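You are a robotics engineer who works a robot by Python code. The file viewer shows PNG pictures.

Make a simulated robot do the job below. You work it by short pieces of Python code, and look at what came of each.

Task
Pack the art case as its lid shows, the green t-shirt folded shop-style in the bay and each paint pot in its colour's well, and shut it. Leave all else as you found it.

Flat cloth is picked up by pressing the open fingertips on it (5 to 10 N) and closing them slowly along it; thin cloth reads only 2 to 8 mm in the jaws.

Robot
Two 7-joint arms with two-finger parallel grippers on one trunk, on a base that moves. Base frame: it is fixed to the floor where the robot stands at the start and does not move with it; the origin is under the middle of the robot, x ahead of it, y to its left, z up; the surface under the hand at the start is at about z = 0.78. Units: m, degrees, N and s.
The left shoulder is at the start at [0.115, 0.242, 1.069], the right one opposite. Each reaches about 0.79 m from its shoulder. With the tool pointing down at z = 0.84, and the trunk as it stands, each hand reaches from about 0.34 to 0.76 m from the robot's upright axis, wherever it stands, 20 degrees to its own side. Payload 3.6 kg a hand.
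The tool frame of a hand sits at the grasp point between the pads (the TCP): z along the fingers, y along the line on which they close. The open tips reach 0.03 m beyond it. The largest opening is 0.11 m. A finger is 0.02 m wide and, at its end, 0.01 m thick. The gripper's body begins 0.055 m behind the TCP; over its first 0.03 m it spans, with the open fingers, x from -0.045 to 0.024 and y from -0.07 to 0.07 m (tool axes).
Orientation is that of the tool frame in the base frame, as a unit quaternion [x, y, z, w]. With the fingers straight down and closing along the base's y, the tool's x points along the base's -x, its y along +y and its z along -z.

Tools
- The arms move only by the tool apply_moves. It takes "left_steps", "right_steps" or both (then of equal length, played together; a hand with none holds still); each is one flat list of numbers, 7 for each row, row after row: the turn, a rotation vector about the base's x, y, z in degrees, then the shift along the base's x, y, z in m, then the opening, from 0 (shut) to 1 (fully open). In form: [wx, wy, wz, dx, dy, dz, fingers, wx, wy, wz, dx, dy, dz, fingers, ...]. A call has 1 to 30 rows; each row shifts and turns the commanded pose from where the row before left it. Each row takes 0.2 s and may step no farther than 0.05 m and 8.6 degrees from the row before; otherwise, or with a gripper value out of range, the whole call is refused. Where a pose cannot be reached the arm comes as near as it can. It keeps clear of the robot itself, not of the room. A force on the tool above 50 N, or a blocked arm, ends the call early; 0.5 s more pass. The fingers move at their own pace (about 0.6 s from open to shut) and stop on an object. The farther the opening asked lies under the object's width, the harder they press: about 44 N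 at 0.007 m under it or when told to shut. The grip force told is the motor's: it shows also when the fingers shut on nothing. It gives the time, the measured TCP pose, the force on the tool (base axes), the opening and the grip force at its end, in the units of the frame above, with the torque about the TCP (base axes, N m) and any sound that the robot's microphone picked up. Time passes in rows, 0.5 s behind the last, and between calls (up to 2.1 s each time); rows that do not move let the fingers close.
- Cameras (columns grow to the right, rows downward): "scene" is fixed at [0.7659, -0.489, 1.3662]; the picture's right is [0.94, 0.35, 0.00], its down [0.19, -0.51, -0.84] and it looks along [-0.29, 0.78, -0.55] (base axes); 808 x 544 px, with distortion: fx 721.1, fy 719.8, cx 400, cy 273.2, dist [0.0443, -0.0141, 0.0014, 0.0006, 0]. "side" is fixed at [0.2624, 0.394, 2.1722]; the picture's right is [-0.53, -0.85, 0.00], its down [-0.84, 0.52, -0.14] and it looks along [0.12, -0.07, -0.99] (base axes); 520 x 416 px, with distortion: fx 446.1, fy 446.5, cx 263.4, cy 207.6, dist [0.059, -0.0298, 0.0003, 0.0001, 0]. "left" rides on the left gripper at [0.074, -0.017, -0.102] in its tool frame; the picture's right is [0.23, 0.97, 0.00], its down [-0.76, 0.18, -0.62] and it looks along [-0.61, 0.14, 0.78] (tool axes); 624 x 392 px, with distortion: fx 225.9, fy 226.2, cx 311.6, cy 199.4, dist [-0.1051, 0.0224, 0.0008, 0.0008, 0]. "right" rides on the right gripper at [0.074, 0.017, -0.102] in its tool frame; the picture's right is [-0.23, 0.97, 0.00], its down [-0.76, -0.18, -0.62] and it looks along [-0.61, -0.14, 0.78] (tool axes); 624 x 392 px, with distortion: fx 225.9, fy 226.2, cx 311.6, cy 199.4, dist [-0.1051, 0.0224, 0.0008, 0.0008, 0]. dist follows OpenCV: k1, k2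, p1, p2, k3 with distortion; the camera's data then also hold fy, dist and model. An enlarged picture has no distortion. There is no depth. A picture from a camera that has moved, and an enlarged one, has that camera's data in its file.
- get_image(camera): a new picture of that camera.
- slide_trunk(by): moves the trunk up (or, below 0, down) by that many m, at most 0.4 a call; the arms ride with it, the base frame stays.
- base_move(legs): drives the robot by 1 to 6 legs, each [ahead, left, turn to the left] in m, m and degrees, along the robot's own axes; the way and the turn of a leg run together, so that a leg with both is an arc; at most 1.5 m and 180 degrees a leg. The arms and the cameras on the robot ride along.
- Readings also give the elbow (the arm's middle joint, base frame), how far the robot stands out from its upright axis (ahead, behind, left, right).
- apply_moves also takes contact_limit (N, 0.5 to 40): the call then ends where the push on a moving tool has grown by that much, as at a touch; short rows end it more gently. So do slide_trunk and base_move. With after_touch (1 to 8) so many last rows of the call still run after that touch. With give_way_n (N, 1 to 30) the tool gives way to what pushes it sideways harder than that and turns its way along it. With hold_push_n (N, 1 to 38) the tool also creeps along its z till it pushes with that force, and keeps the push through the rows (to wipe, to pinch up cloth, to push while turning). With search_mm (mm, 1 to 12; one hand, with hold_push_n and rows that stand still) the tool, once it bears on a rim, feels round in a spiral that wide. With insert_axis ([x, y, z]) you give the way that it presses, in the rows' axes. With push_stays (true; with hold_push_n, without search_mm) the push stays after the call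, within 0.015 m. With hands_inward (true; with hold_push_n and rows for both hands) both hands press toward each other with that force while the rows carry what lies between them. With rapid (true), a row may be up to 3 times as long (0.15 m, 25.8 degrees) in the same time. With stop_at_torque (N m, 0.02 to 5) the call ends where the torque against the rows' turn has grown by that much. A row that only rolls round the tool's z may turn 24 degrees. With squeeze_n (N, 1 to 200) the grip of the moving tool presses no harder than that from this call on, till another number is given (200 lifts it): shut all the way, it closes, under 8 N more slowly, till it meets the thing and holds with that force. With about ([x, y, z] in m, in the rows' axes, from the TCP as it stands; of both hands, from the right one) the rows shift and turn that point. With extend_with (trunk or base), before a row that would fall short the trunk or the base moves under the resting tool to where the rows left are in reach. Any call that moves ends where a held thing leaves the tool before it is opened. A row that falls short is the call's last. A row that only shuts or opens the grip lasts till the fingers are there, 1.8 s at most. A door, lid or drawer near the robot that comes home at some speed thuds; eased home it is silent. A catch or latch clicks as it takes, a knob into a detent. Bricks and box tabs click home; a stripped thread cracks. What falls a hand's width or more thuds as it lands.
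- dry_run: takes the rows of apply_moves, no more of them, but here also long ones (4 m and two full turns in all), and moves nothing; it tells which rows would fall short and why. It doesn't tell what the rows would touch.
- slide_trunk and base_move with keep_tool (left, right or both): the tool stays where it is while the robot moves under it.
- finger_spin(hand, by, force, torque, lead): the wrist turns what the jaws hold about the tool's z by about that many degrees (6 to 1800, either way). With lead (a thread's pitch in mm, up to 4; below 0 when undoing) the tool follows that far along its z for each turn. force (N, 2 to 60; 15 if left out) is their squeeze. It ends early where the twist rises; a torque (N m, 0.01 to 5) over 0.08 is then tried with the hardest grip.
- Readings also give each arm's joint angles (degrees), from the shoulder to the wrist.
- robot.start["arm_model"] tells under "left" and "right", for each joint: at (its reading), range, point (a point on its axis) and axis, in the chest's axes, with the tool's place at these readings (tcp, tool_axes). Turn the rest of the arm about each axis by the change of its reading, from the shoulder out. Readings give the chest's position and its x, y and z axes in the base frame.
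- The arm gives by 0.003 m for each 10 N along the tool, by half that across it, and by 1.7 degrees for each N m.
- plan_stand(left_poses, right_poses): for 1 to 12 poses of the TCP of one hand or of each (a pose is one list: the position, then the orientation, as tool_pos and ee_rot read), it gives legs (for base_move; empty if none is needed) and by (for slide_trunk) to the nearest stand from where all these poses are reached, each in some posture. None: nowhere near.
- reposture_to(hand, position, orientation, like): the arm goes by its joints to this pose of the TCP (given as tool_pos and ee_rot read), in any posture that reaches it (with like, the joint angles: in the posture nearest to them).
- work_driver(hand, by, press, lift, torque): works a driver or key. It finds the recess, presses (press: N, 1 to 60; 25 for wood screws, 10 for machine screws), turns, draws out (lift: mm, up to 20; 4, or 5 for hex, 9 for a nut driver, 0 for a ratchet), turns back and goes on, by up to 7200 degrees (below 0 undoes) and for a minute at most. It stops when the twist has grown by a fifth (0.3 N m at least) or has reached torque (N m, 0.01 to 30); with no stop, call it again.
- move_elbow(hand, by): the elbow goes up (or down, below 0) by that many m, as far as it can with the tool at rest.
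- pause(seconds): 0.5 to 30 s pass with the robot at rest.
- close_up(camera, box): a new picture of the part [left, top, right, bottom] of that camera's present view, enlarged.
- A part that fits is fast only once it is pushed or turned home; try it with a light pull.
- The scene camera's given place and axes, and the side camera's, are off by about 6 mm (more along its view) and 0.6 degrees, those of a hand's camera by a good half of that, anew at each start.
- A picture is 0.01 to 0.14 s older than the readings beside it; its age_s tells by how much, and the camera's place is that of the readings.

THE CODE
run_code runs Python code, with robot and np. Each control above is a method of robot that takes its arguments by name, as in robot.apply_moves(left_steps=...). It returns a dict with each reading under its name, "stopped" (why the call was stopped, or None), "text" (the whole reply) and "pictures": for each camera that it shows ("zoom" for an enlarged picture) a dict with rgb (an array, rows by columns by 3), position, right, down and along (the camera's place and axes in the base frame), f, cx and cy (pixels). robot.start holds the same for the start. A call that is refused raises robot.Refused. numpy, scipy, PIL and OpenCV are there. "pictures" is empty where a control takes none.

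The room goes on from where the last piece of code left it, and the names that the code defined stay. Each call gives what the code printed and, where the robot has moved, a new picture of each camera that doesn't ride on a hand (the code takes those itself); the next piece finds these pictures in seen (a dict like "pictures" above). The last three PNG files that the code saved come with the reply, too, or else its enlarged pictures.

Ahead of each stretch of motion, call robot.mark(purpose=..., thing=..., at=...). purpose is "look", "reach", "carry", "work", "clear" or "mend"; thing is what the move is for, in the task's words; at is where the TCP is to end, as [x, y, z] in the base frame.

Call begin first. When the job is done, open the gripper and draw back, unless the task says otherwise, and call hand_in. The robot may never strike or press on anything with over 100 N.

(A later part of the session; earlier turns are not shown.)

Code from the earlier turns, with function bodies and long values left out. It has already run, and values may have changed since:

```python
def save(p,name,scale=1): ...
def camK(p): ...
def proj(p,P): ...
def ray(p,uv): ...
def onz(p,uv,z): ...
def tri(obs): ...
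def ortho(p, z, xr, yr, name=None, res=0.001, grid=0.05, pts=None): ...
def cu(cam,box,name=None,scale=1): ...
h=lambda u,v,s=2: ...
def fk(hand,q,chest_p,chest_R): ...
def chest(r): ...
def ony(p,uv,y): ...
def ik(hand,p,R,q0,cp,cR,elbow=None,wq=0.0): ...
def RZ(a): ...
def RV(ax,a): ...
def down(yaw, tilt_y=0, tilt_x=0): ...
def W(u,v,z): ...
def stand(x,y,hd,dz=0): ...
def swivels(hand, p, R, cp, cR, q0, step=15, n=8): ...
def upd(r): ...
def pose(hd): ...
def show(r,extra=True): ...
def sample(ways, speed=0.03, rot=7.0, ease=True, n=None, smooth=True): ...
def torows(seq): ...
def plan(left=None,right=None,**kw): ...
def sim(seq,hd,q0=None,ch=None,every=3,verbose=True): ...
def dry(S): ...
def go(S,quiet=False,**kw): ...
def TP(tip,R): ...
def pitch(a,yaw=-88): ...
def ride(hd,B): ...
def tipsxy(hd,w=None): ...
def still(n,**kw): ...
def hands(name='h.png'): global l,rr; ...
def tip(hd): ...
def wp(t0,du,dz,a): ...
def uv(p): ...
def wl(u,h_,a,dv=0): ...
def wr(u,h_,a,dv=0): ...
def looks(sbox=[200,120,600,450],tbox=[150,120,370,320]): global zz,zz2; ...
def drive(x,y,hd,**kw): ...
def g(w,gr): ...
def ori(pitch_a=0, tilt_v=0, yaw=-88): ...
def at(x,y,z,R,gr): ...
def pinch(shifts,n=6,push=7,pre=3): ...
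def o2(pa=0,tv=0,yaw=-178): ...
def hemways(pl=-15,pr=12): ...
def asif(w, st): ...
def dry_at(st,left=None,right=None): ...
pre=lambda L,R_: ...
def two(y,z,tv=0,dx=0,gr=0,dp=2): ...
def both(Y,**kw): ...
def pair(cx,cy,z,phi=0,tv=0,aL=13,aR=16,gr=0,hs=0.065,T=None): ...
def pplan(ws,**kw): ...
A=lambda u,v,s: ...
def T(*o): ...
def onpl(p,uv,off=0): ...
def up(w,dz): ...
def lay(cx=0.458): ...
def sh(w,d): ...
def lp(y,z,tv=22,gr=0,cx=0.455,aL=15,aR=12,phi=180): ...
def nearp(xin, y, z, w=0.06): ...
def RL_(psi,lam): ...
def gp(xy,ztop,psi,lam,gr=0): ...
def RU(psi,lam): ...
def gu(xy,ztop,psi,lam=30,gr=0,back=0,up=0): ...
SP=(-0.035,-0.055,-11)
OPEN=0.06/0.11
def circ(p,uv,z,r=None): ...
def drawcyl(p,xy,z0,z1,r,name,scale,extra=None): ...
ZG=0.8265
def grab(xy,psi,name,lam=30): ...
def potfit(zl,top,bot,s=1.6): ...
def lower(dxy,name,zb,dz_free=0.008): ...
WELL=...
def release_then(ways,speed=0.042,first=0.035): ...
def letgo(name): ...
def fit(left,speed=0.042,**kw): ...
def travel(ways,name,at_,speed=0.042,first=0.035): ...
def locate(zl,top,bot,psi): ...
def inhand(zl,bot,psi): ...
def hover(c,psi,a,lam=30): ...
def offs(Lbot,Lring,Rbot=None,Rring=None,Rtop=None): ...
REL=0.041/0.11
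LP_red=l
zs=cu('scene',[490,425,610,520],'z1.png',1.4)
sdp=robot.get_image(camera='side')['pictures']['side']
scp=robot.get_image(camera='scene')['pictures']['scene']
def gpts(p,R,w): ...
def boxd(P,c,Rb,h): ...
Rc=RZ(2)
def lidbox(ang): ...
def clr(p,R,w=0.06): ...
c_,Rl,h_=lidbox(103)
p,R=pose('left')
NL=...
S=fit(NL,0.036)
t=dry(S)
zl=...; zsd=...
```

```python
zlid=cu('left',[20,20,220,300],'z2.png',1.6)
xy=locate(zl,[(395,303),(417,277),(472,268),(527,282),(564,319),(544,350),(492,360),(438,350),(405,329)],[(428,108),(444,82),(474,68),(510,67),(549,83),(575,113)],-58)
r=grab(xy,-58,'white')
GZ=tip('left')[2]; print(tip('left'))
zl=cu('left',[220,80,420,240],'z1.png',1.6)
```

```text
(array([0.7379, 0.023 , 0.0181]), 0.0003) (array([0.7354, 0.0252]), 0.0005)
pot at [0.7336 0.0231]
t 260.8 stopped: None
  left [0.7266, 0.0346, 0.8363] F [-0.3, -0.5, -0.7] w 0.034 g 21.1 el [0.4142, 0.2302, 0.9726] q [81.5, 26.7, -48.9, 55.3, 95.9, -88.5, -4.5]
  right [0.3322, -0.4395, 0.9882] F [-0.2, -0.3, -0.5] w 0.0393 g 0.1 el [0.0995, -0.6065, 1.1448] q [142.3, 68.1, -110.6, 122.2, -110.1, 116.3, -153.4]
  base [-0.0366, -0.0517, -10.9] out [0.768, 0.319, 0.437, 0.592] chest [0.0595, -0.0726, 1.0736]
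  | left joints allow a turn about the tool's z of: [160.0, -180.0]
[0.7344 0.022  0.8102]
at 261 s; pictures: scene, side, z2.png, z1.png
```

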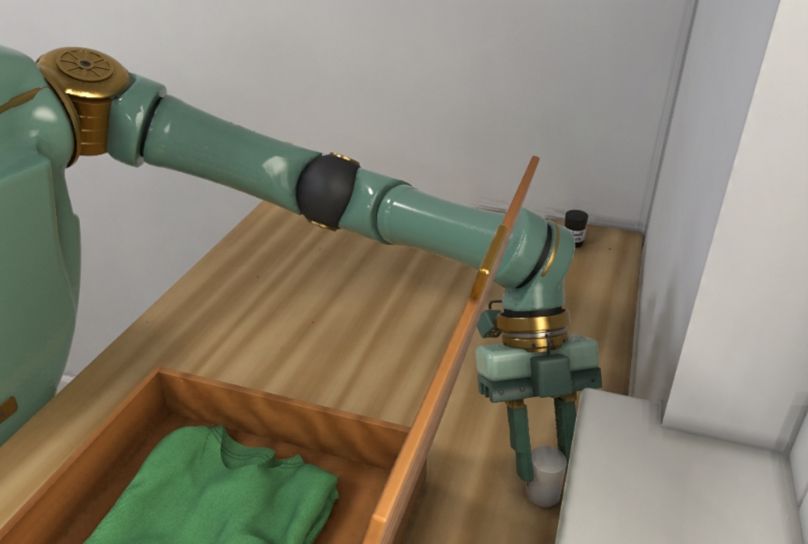

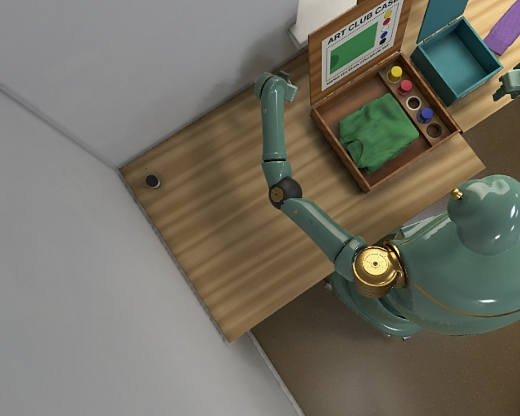

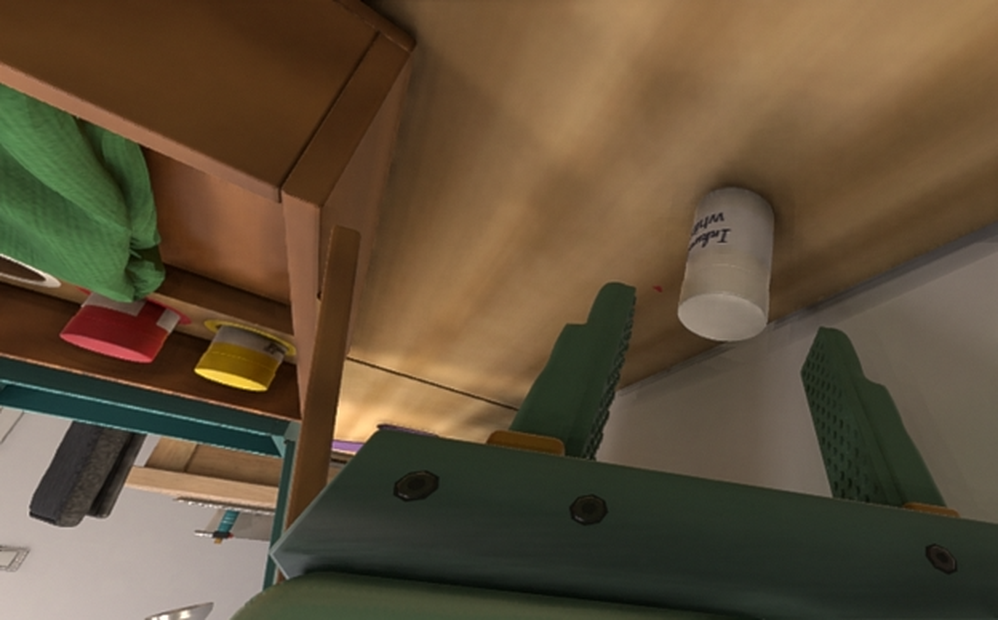

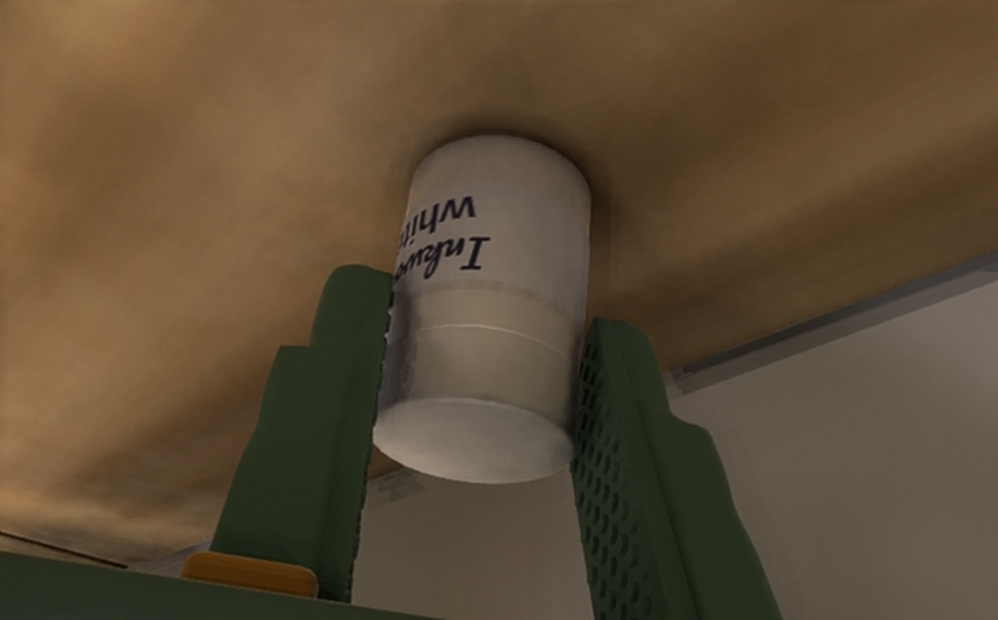

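```python
aa=inhand(zl,[(415,177),(437,149),(472,135),(512,135),(555,151),(588,186)],-58)
WELL.update({'white':(0.4715,-0.2935),'black':(0.363,-0.2968)})
Hv=hover('white',-34,aa); Hv=(Hv[0]+[0,0,GZ-0.8124],Hv[1],0)
NL=[gu((0.722,0.047),0.868,-58),gu((0.675,0.092),0.895,-58),gu((0.585,0.08),0.915,-56),gu((0.515,-0.04),0.925,-48),gu((0.48,-0.17),0.915,-40),gu((0.471,-0.27),0.897,-35),Hv]
S=fit(NL,0.04)
t=dry(S); print(len(S['left']),t,[float(clr(w_[0],w_[1])['lid']) for w_ in S['left']])
if t.startswith('every'):
    robot.mark(purpose='carry',thing='white paint pot',at=[float(x) for x in Hv[0]])
    r=go(S); print('aim',Hv[0])
    hands(); zl=cu('left',[220,60,420,220],'z1.png',1.6); zr=cu('right',[405,75,525,185],'z2.png',1.6)
```

```text
in hand along -0.0022007768731179727 lateral 0.004513257052948518
19 every row is in reach [0.018, 0.019, 0.02, 0.045, 0.061, 0.059, 0.074, 0.085, 0.066, 0.06, 0.074, 0.088, 0.1, 0.11, 0.116, 0.121, 0.123, 0.119, 0.118]
t 265.4 stopped: None
  left [0.4614, -0.2851, 0.8775] F [-0.3, 0.2, -0.5] w 0.034 g 21.1 el [0.4072, 0.0507, 0.9926] q [89.9, -4.8, -79.1, 88.3, 80.7, -107.2, 98.3]
  right [0.3321, -0.4397, 0.9881] F [-0.4, 0.2, 0.1] w 0.0393 g 0.1 el [0.0995, -0.6065, 1.1448] q [142.2, 68.1, -110.6, 122.2, -110.1, 116.2, -153.3]
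  base [-0.0366, -0.0517, -10.9] out [0.562, 0.319, 0.302, 0.592] chest [0.0592, -0.0727, 1.074]
  | left joints allow a turn about the tool's z of: [270.0, -90.0]
aim [ 0.4609 -0.2863  0.8748]
at 265 s; pictures: scene, side, h.png, z1.png, z2.png
```

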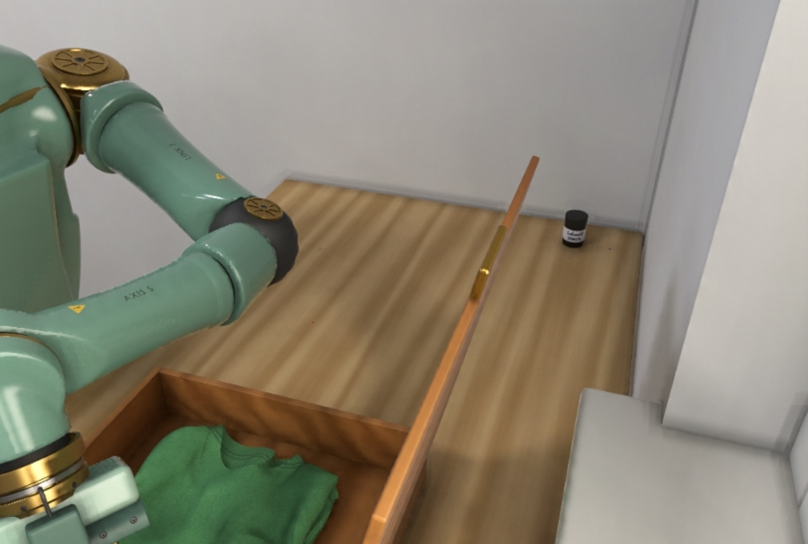

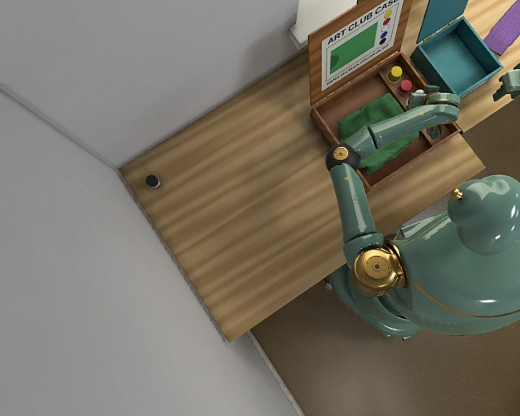

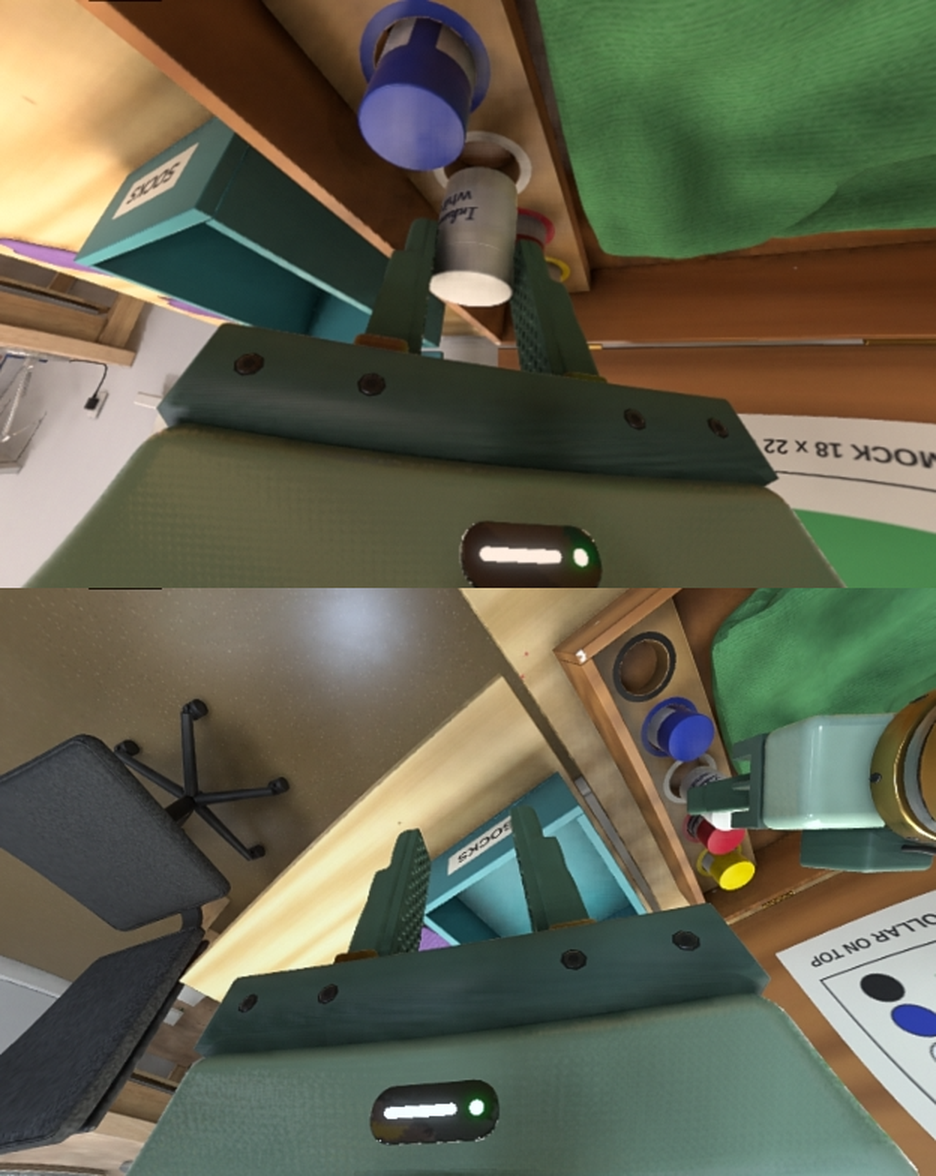

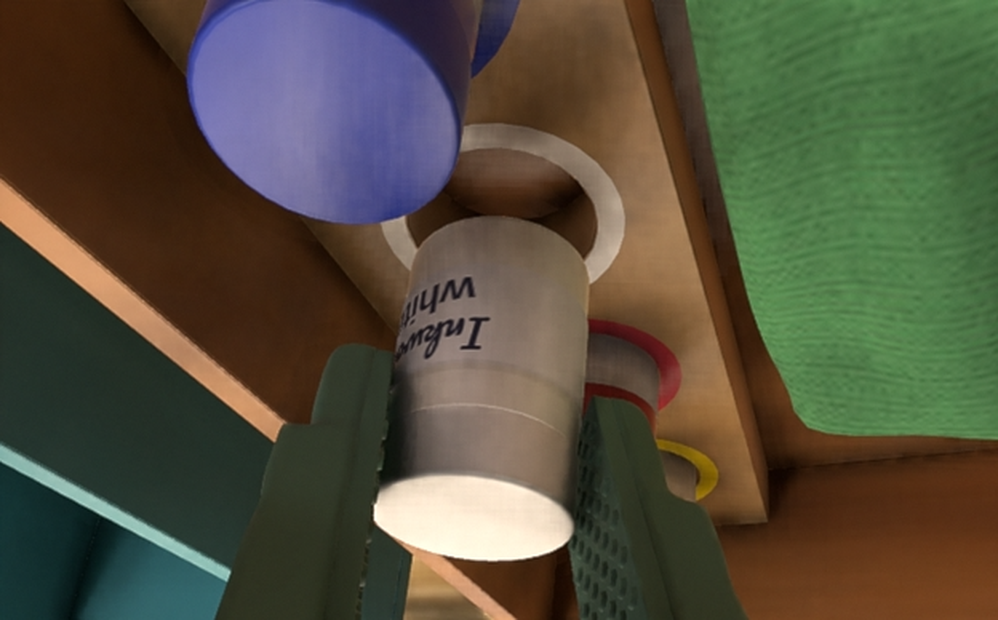

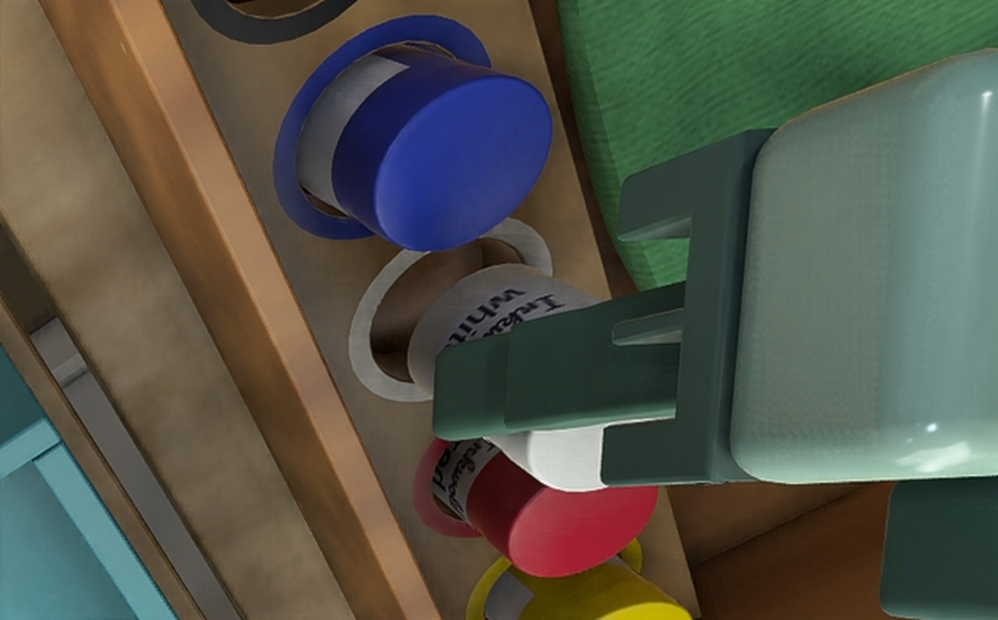

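```python
zb,o=offs([(414,258),(437,230),(472,216),(512,216),(555,232),(586,267)],[(382,225),(392,250),(408,268),(466,126),(500,123),(550,132),(598,162),(624,212),(615,256),(592,283)],
          [(409,368),(412,340),(432,305),(462,279),(495,266),(528,265)],[(349,345),(357,308),(382,270),(405,250),(515,218),(540,233),(552,268),(362,383),(395,401),(425,400)])
```

```text
pot bottom z 0.8208199710839191
L (array([ 0.4739, -0.2914,  0.0247]), 0.0002) (array([ 0.4728, -0.2895]), 0.0001)
R (array([ 0.4714, -0.2957,  0.0238]), 0.0003) (array([ 0.4713, -0.2954]), 0.0002)
[array([ 0.0011, -0.0019]), array([ 0.0001, -0.0003])]
at 265 s; pictures: none, as the robot has not moved
```

```python
r=lower((0.0002,-0.0009),'white',zb)
zl=cu('left',[220,60,420,220],'z1.png',1.6); zr=cu('right',[405,75,525,185],'z2.png',1.6)
```

```text
t 267.6 stopped: stopped in row 8 (left hand): the force on the tool changed by as much as was asked; the commanded pose now lies on the row's line, as far along as the tool got
  left [0.4609, -0.2863, 0.8446] F [-2.0, -0.8, -1.0] w 0.034 g 20.7 el [0.4011, 0.0562, 0.9746] q [86.6, -4.5, -81.0, 87.2, 75.9, -103.5, 96.4]
  right [0.3319, -0.4397, 0.9883] F [0.3, -0.6, -0.6] w 0.0393 g 0.0 el [0.0995, -0.6065, 1.1448] q [142.2, 68.1, -110.6, 122.2, -110.1, 116.2, -153.3]
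  base [-0.0367, -0.0517, -10.9] out [0.562, 0.319, 0.302, 0.592] chest [0.059, -0.0727, 1.074]
  | left joints allow a turn about the tool's z of: [270.0, -100.0]
  | stopped in row 8 (left hand): the force on the tool changed by as much as was asked; the commanded pose now lies on the row's line, as far along as the tool got
pot bottom z 0.7879199710839192 tip [ 0.4733 -0.2948  0.8186]
at 268 s; pictures: scene, side, z1.png, z2.png
```

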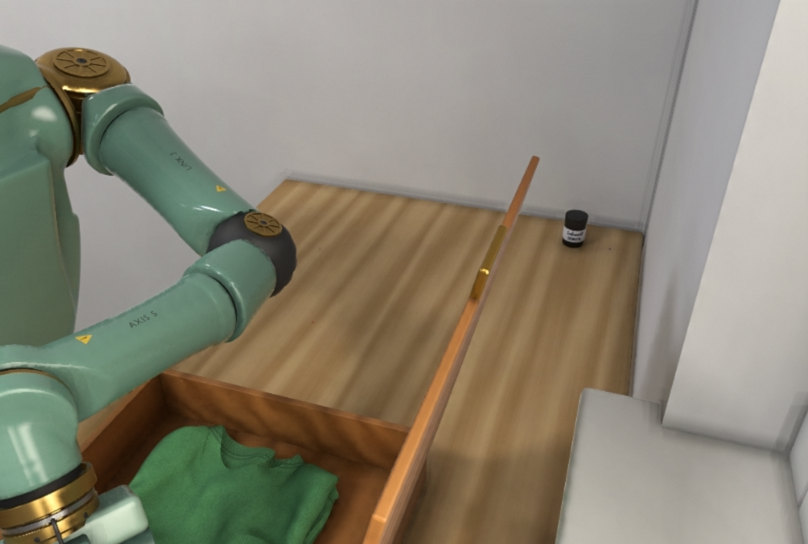

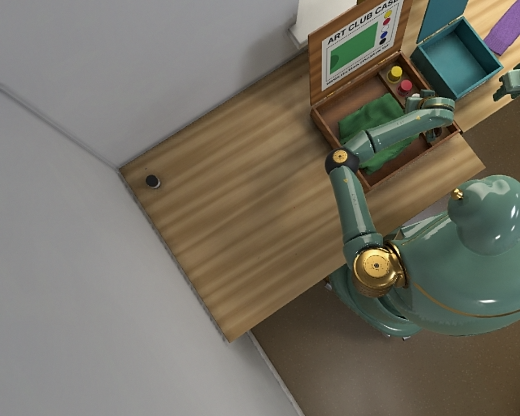

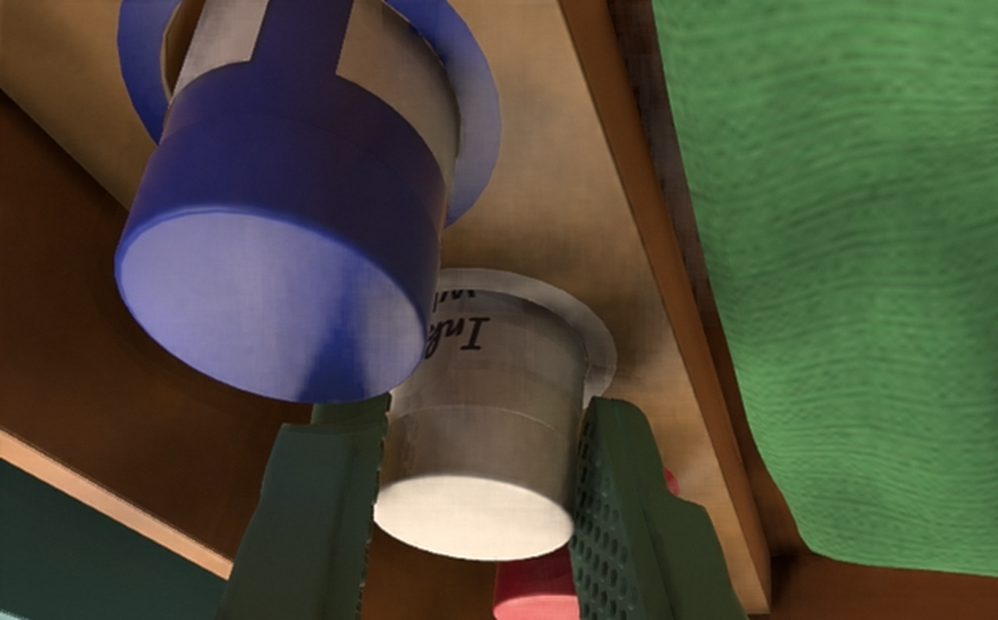

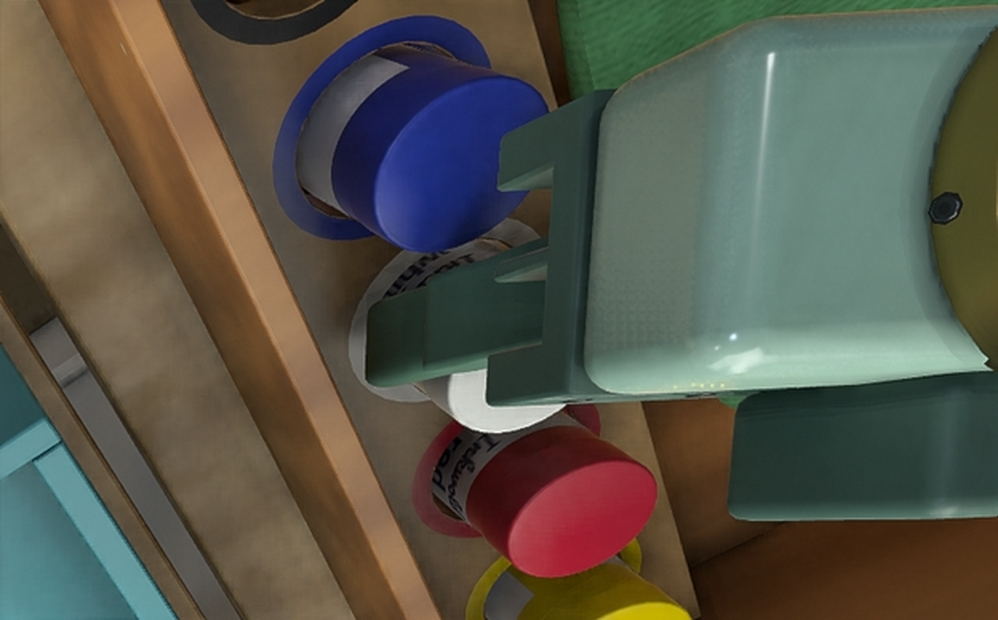

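```python
NL=[gu((0.485,-0.16),0.92,-25,gr=OPEN),gu((0.53,0.08),0.92,-2,gr=OPEN),gu((0.59,0.32),0.905,18,gr=OPEN),gu((0.637,0.47),0.885,29,gr=OPEN),gu((0.681,0.539),ZG,32,gr=OPEN,back=0.04)]
p,R=pose('left'); S=fit([(p-R[:,2]*0.01+[0,0,0.035],R,REL)]+NL)
t=dry(S); a=sim(S['left'],'left',every=4); my=max(x[2][3][1] for x in a)
print(t,'max el y',my,clr(*gu((0.681,0.539),ZG,32)[:2]),min(clr(w_[0],w_[1])['lid'] for w_ in S['left']))
if t.startswith('every') and my<0.5:
    letgo('white')
    r=travel(NL,'black',gu((0.681,0.539),ZG,32)[0])
    hands(); zl=cu('left',[220,80,420,240],'z1.png',1.6)
```

```text
l 0 [ 0.4593 -0.2861  0.8562] [  88.   -5.  -80.   88.   78. -105.   97.] err 0.000 el [0.4027 0.0537 0.9801] wr [ 0.3811 -0.2321  1.0207]
   l 4 [ 0.4672 -0.1979  0.9272] [  97.    9.  -78.  106.   95. -117.  113.] err 0.000 el [0.431  0.1251 1.0306] wr [ 0.3831 -0.1538  1.0917]
   l 8 [ 0.4928 -0.0389  0.932 ] [  99.   36.  -77.  125.  101. -119.  121.] err 0.000 el [0.4158 0.2676 1.0434] wr [ 0.4005 -0.0166  1.0965]
   l 12 [0.5248 0.1153 0.9315] [  94.   61.  -72.  129.  100. -114.  113.] err 0.000 el [0.3408 0.3843 1.0448] wr [0.4298 0.1137 1.096 ]
   l 16 [0.5637 0.2669 0.9214] [ 89.  79. -68. 118.  93. -99.  94.] err 0.000 el [0.2618 0.4414 1.0551] wr [0.4714 0.2442 1.086 ]
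   l 20 [0.6085 0.4169 0.9057] [ 86.  83. -68.  93.  91. -86.  74.] err 0.000 el [0.2431 0.4501 1.0579] wr [0.5227 0.3761 1.0702]
   l 24 [0.653  0.5215 0.8731] [ 86.  73. -68.  61.  89. -76.  54.] err 0.000 el [0.2865 0.4265 1.0405] wr [0.5725 0.4711 1.0377]
every row is in reach max el y 0.45111499322375315 {'lid': np.float64(0.426), 'case': np.float64(0.426), 'wall': 0.073, 'sill': np.float64(0.476), 'lwall': 0.022} 0.092
opened 0.0415 None
t 273.6 stopped: None
  left [0.6516, 0.5217, 0.8719] F [0.6, -0.5, 0.3] w 0.0598 g 0.0 el [0.284, 0.4275, 1.0361] q [80.2, 73.2, -60.6, 61.6, 87.4, -77.0, 54.2]
  right [0.3321, -0.4394, 0.9883] F [0.0, 0.3, -0.4] w 0.0393 g 0.2 el [0.0974, -0.6088, 1.1473] q [142.0, 68.1, -110.7, 122.2, -110.1, 115.9, -153.2]
  base [-0.0367, -0.0517, -10.9] out [0.611, 0.319, 0.739, 0.591] chest [0.059, -0.0719, 1.0758]
  | left joints allow a turn about the tool's z of: [220.0, -110.0]
at 274 s; pictures: scene, side, h.png, z1.png
```

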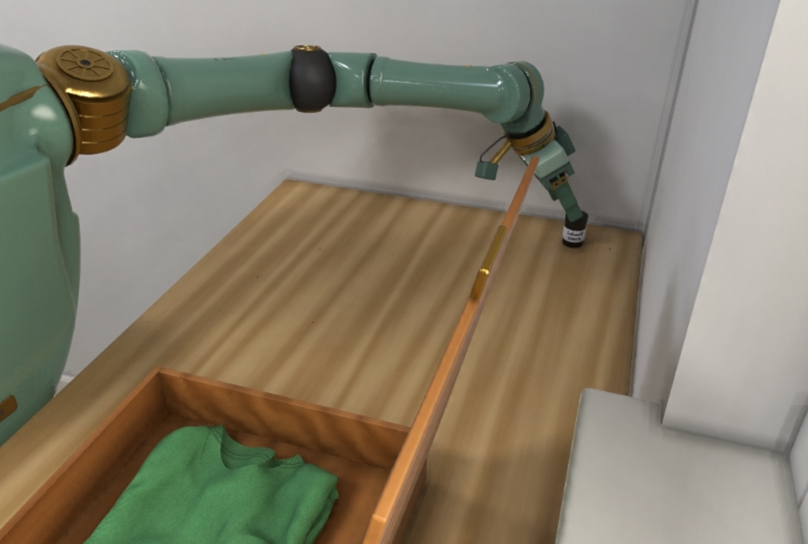

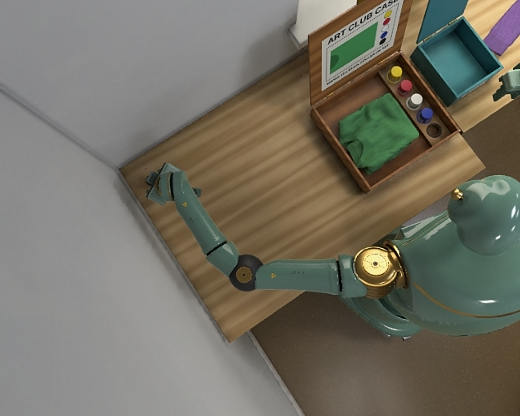

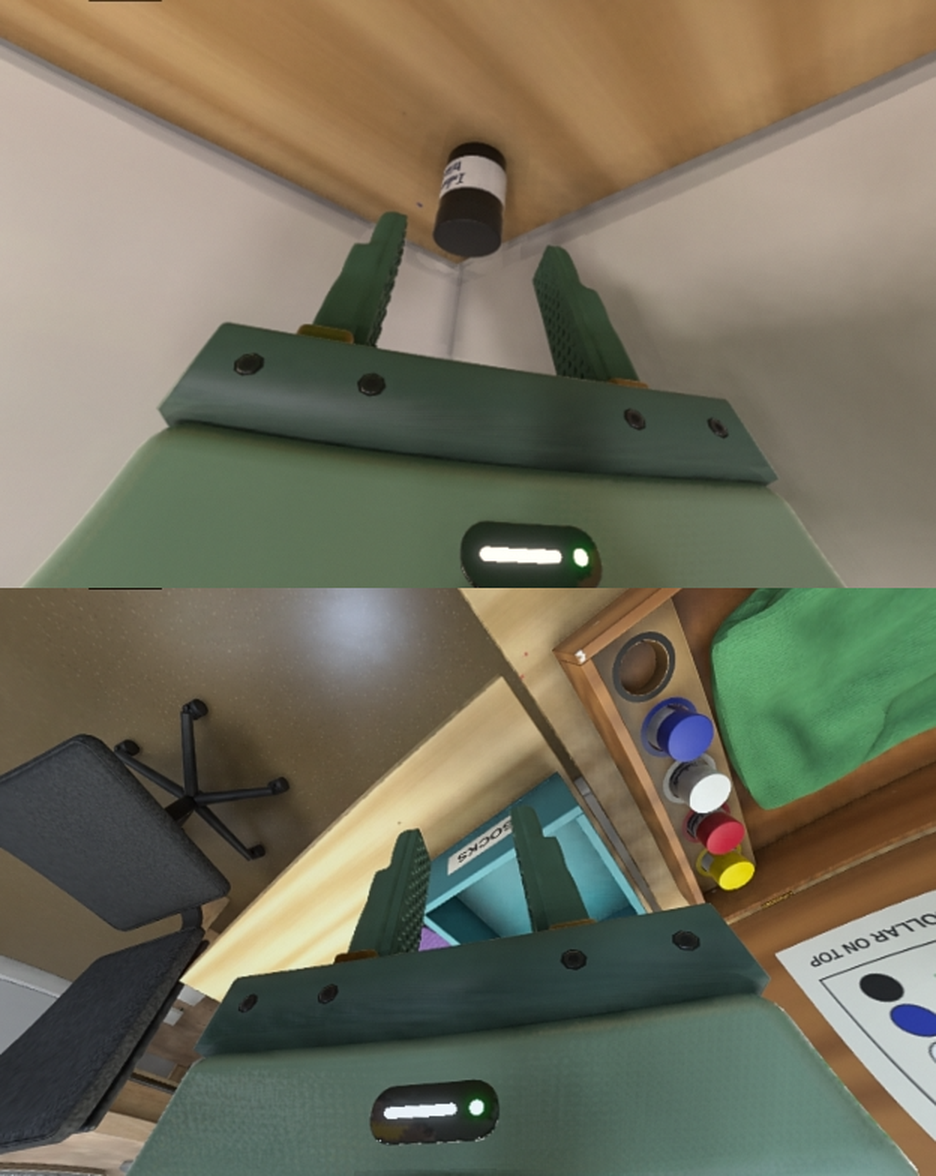

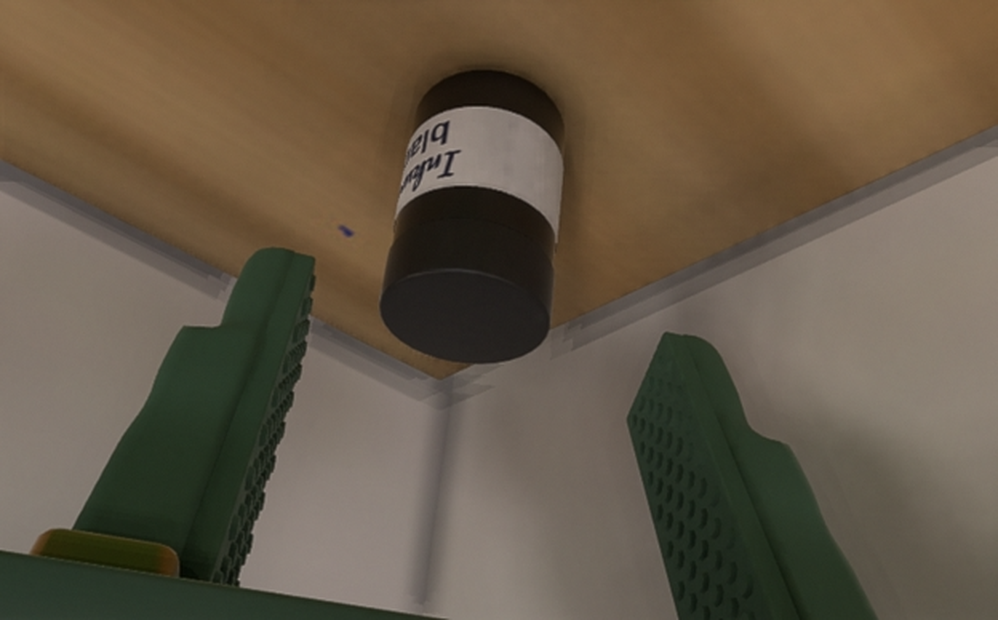

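```python
xy=locate(zl,[(380,305),(402,278),(457,268),(513,281),(550,321),(530,353),(478,363),(423,353),(390,331)],[(417,110),(432,85),(462,71),(498,70),(536,85),(562,115)],32)
r=grab(xy,32,'black')
GZ=tip('left')[2]; print(tip('left'))
zl=cu('left',[220,80,420,240],'z1.png',1.6)
```

```text
(array([0.6797, 0.5437, 0.0181]), 0.0003) (array([0.6784, 0.5423]), 0.0002)
pot at [0.68   0.5399]
t 276.9 stopped: None
  left [0.6699, 0.533, 0.8404] F [-0.2, 0.1, 2.8] w 0.0336 g 17.0 el [0.3099, 0.4081, 1.0202] q [79.6, 66.6, -59.9, 48.8, 85.5, -71.4, 45.6]
  right [0.332, -0.4395, 0.9882] F [-0.1, -0.1, -0.5] w 0.0393 g 0.1 el [0.0974, -0.6088, 1.1473] q [142.0, 68.1, -110.7, 122.2, -110.1, 115.9, -153.2]
  base [-0.0367, -0.0517, -10.9] out [0.618, 0.319, 0.745, 0.592] chest [0.0588, -0.072, 1.0758]
  | left joints allow a turn about the tool's z of: [210.0, -120.0]
[0.6826 0.541  0.8144]
at 277 s; pictures: scene, side, z1.png
```

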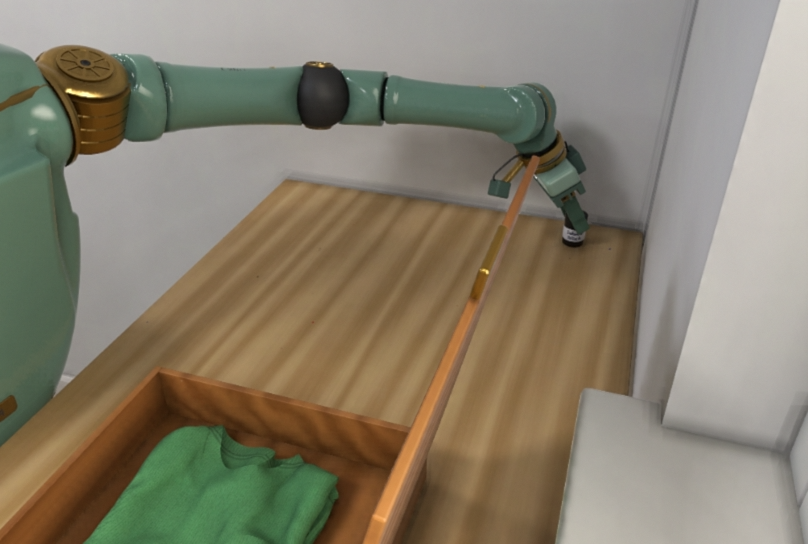

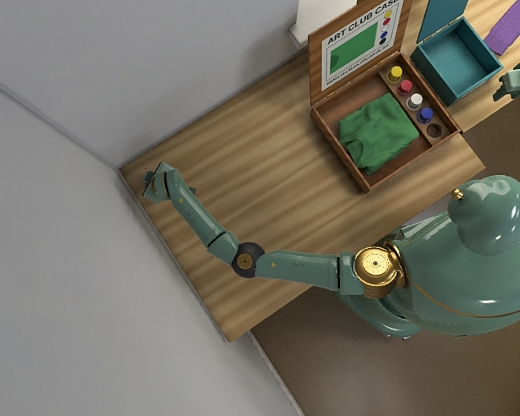

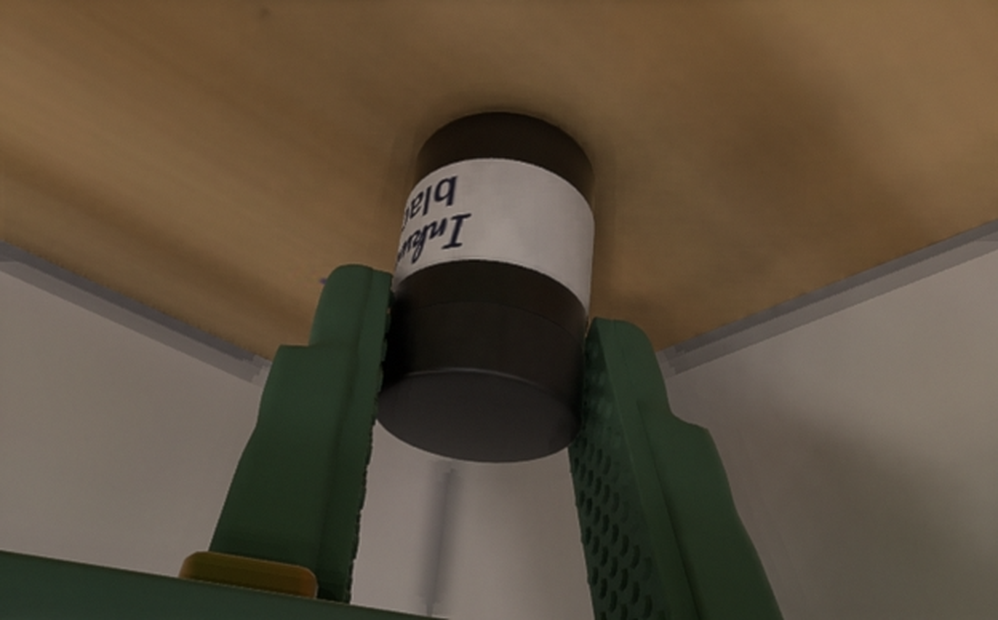

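```python
aa=inhand(zl,[(419,153),(441,125),(476,112),(516,112),(560,129),(592,165)],32)
Hv=hover('black',-91,aa); Hv=(Hv[0]+[0,0,GZ-0.8124],Hv[1],0)
NL=[gu((0.668,0.522),0.868,29),gu((0.57,0.33),0.905,2),gu((0.485,0.10),0.925,-32),gu((0.415,-0.11),0.925,-64),gu((0.37,-0.265),0.9,-87),Hv]
S=fit(NL,0.042)
t=dry(S); a=sim(S['left'],'left',every=4); print(len(S['left']),t,max(x[2][3][1] for x in a),min(clr(w_[0],w_[1])['lwall'] for w_ in S['left']))
if t.startswith('every'):
    robot.mark(purpose='carry',thing='black paint pot',at=[float(x) for x in Hv[0]])
    r=go(S); print('aim',Hv[0])
    hands(); zl=cu('left',[220,60,420,220],'z1.png',1.6); zr=cu('right',[370,0,510,125],'z2.png',1.6)
```

```text
in hand along -0.004346816406005662 lateral 0.003632015300888168
   l 0 [0.666  0.5283 0.8557] [ 80.  69. -60.  53.  86. -74.  47.] err 0.000 el [0.3026 0.414  1.026 ] wr [0.5847 0.479  1.0202]
   l 4 [0.5998 0.4175 0.9068] [ 78.  86. -61.  94.  94. -79.  57.] err 0.000 el [0.2249 0.4578 1.0628] wr [0.5075 0.3955 1.0713]
   l 8 [0.5282 0.2598 0.9258] [ 79.  89. -60. 124.  97. -83.  64.] err 0.000 el [0.2144 0.4614 1.0701] wr [0.4344 0.2744 1.0904]
   l 12 [0.4725 0.1026 0.937 ] [ 85.  71. -60. 138. 102. -96.  72.] err 0.000 el [0.2969 0.4201 1.0404] wr [0.3925 0.1538 1.1015]
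   l 16 [ 0.4215 -0.0565  0.937 ] [  91.   41.  -67.  135.  102. -102.   74.] err 0.000 el [0.3986 0.2994 1.0183] wr [0.3704 0.0236 1.1015]
   l 20 [ 0.3766 -0.2195  0.9218] [  89.   12.  -72.  114.   98. -100.   57.] err 0.000 el [0.4247 0.1413 0.9928] wr [ 0.3627 -0.1256  1.0863]
   l 23 [ 0.3632 -0.2861  0.879 ] [ 83.   1. -74. 100.  92. -95.  41.] err 0.000 el [0.4047 0.0834 0.9611] wr [ 0.3648 -0.1912  1.0436]
25 every row is in reach 0.46336727029218044 0.021
t 282.2 stopped: None
  left [0.3627, -0.2863, 0.8792] F [0.2, 0.3, -0.8] w 0.0336 g 17.8 el [0.4094, 0.0835, 0.9644] q [84.3, 0.8, -74.6, 100.6, 92.6, -93.9, 41.1]
  right [0.3322, -0.4396, 0.9882] F [0.2, -0.2, -0.2] w 0.0393 g 0.0 el [0.0974, -0.6088, 1.1473] q [142.2, 68.1, -110.6, 122.2, -110.1, 116.1, -153.3]
  base [-0.0367, -0.0517, -10.9] out [0.488, 0.319, 0.302, 0.592] chest [0.0591, -0.0736, 1.0749]
  | left joints allow a turn about the tool's z of: [210.0, -130.0]
aim [ 0.3632 -0.2861  0.879 ]
at 282 s; pictures: scene, side, h.png, z1.png, z2.png
```

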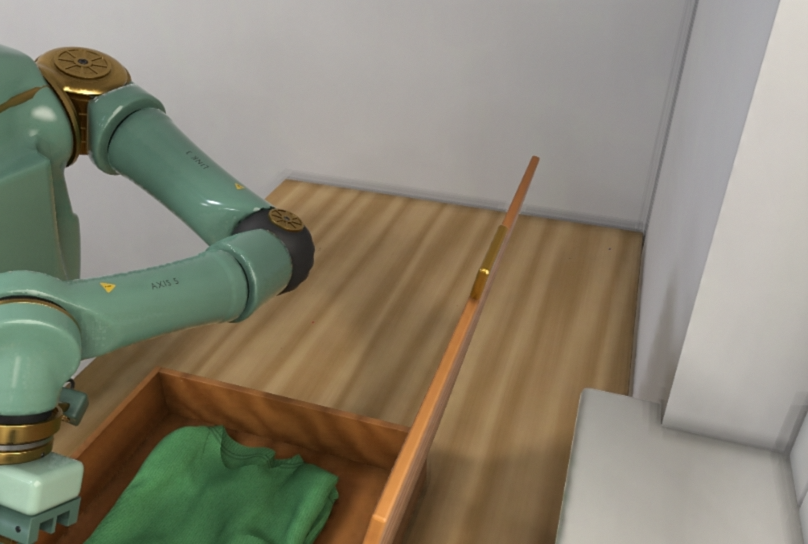

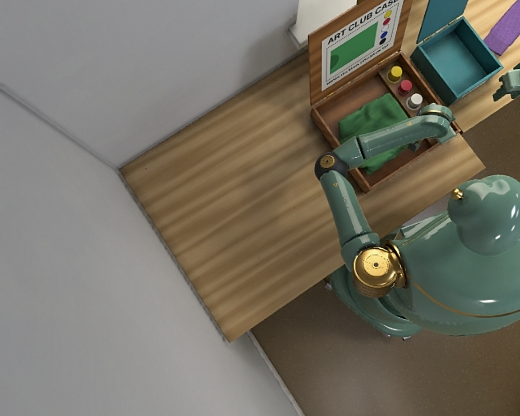

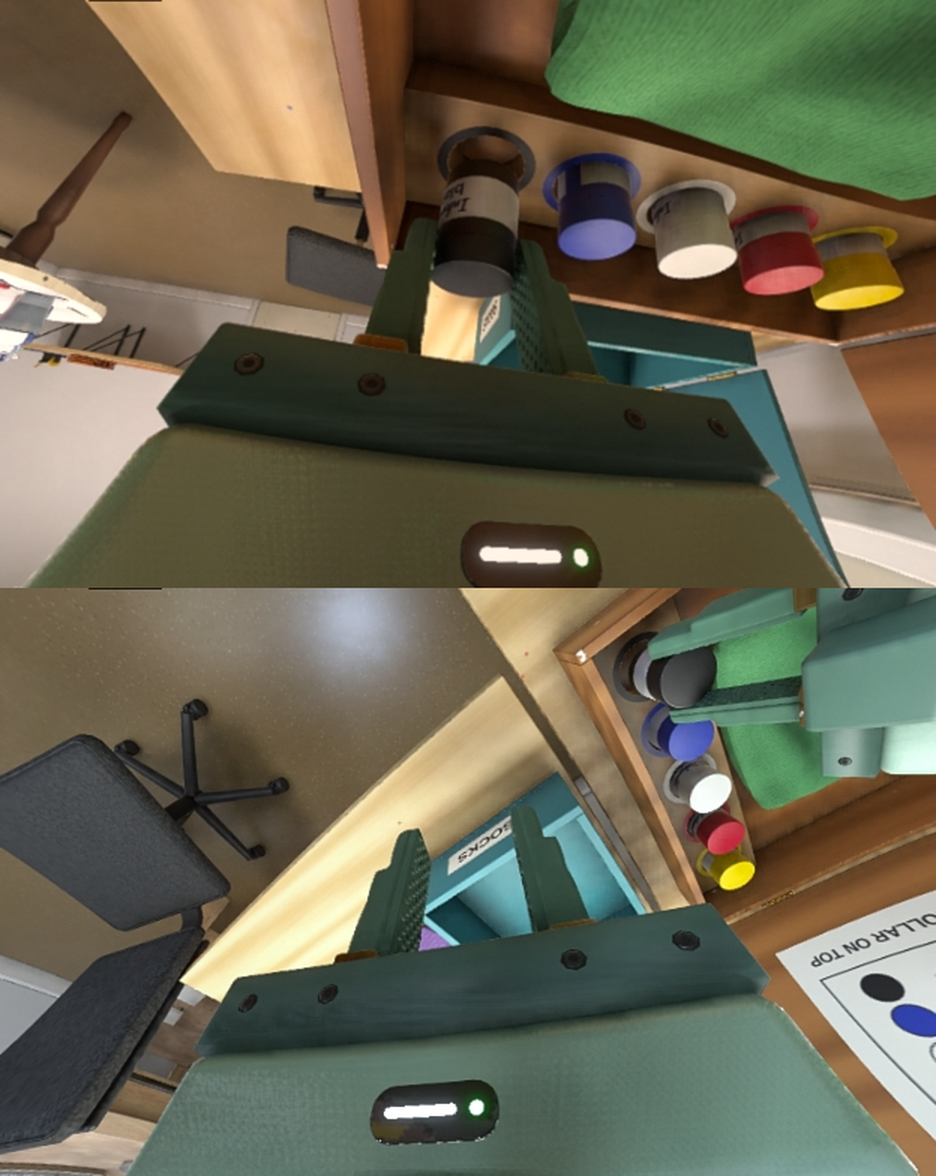

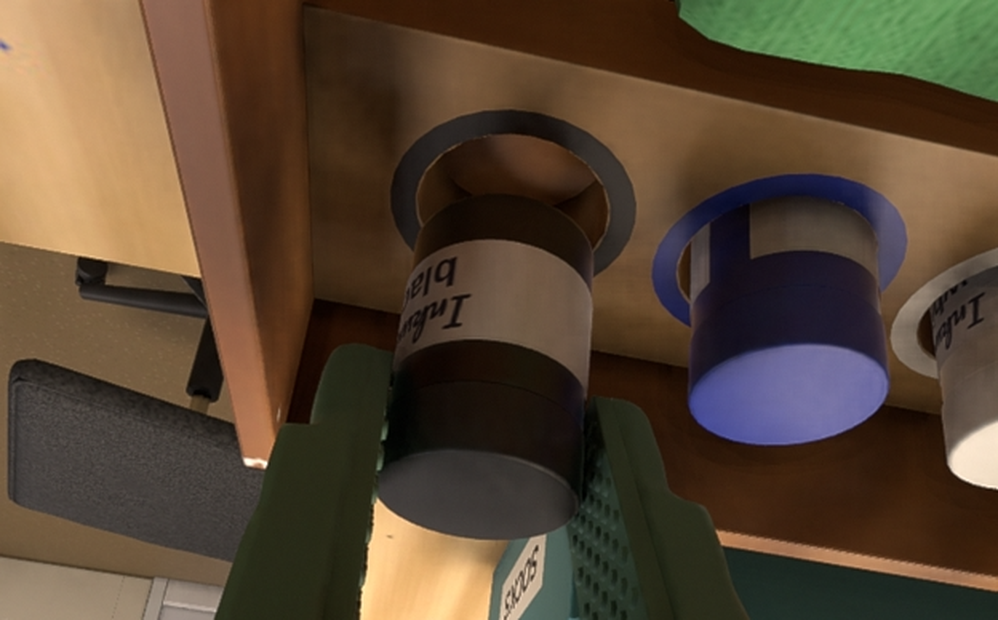

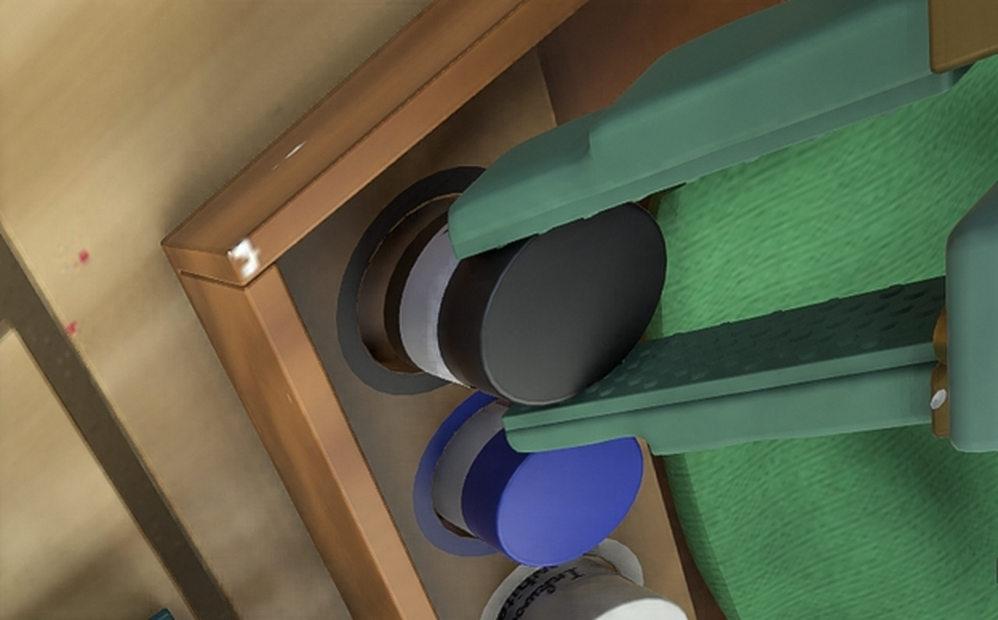

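```python
zb,o=offs([(419,235),(441,207),(476,194),(516,194),(560,211),(591,247)],[(391,195),(409,152),(450,121),(503,110),(559,118),(610,148),(636,200),(627,243),(598,273),(404,237)],
          [(384,305),(390,278),(408,248),(432,226),(388,335),(402,355)],[(337,315),(346,268),(375,222),(415,186),(455,168),(482,167),(345,358),(372,387),(410,394),(440,387)],
          [(481,345),(488,300),(512,260),(640,204),(660,228),(666,268),(652,320),(620,362),(580,393),(535,404),(495,385)])
if np.abs(o[0]-o[1]).max()<0.0025:
    r=lower(o[:2].mean(0)*0.7,'black',zb)
    zl=cu('left',[220,60,420,220],'z1.png',1.6); zr=cu('right',[370,0,510,125],'z2.png',1.6)
```

```text
pot bottom z 0.8182819563129504
L (array([ 0.3663, -0.2989,  0.0245]), 0.0002) (array([ 0.3655, -0.2982]), 0.0003)
R (array([ 0.3638, -0.2996,  0.0235]), 0.0003) (array([ 0.3636, -0.299 ]), 0.0007)
Rtop (array([ 0.3638, -0.2996,  0.0235]), 0.0003) (array([ 0.3629, -0.2993,  0.017 ]), 0.0002)
[array([ 0.0008, -0.0007]), array([ 0.0002, -0.0006]), array([ 0.0009, -0.0003])]
t 284.5 stopped: stopped in row 8 (left hand): the force on the tool changed by as much as was asked; the commanded pose now lies on the row's line, as far along as the tool got
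  left [0.3639, -0.2866, 0.8476] F [0.2, -0.1, -0.3] w 0.0336 g 17.8 el [0.4014, 0.0879, 0.9459] q [80.6, 1.4, -76.2, 99.8, 88.2, -91.2, 38.5]
  right [0.332, -0.4396, 0.9882] F [0.9, 0.3, -0.4] w 0.0393 g 0.1 el [0.0974, -0.6088, 1.1473] q [142.2, 68.1, -110.6, 122.2, -110.1, 116.1, -153.3]
  base [-0.0366, -0.0517, -10.9] out [0.488, 0.319, 0.302, 0.592] chest [0.059, -0.0736, 1.0748]
  | left joints allow a turn about the tool's z of: [210.0, -130.0]
  | stopped in row 8 (left hand): the force on the tool changed by as much as was asked; the commanded pose now lies on the row's line, as far along as the tool got
pot bottom z 0.7866819563129505 tip [ 0.3635 -0.3016  0.8216]
at 284 s; pictures: scene, side, z1.png, z2.png
```

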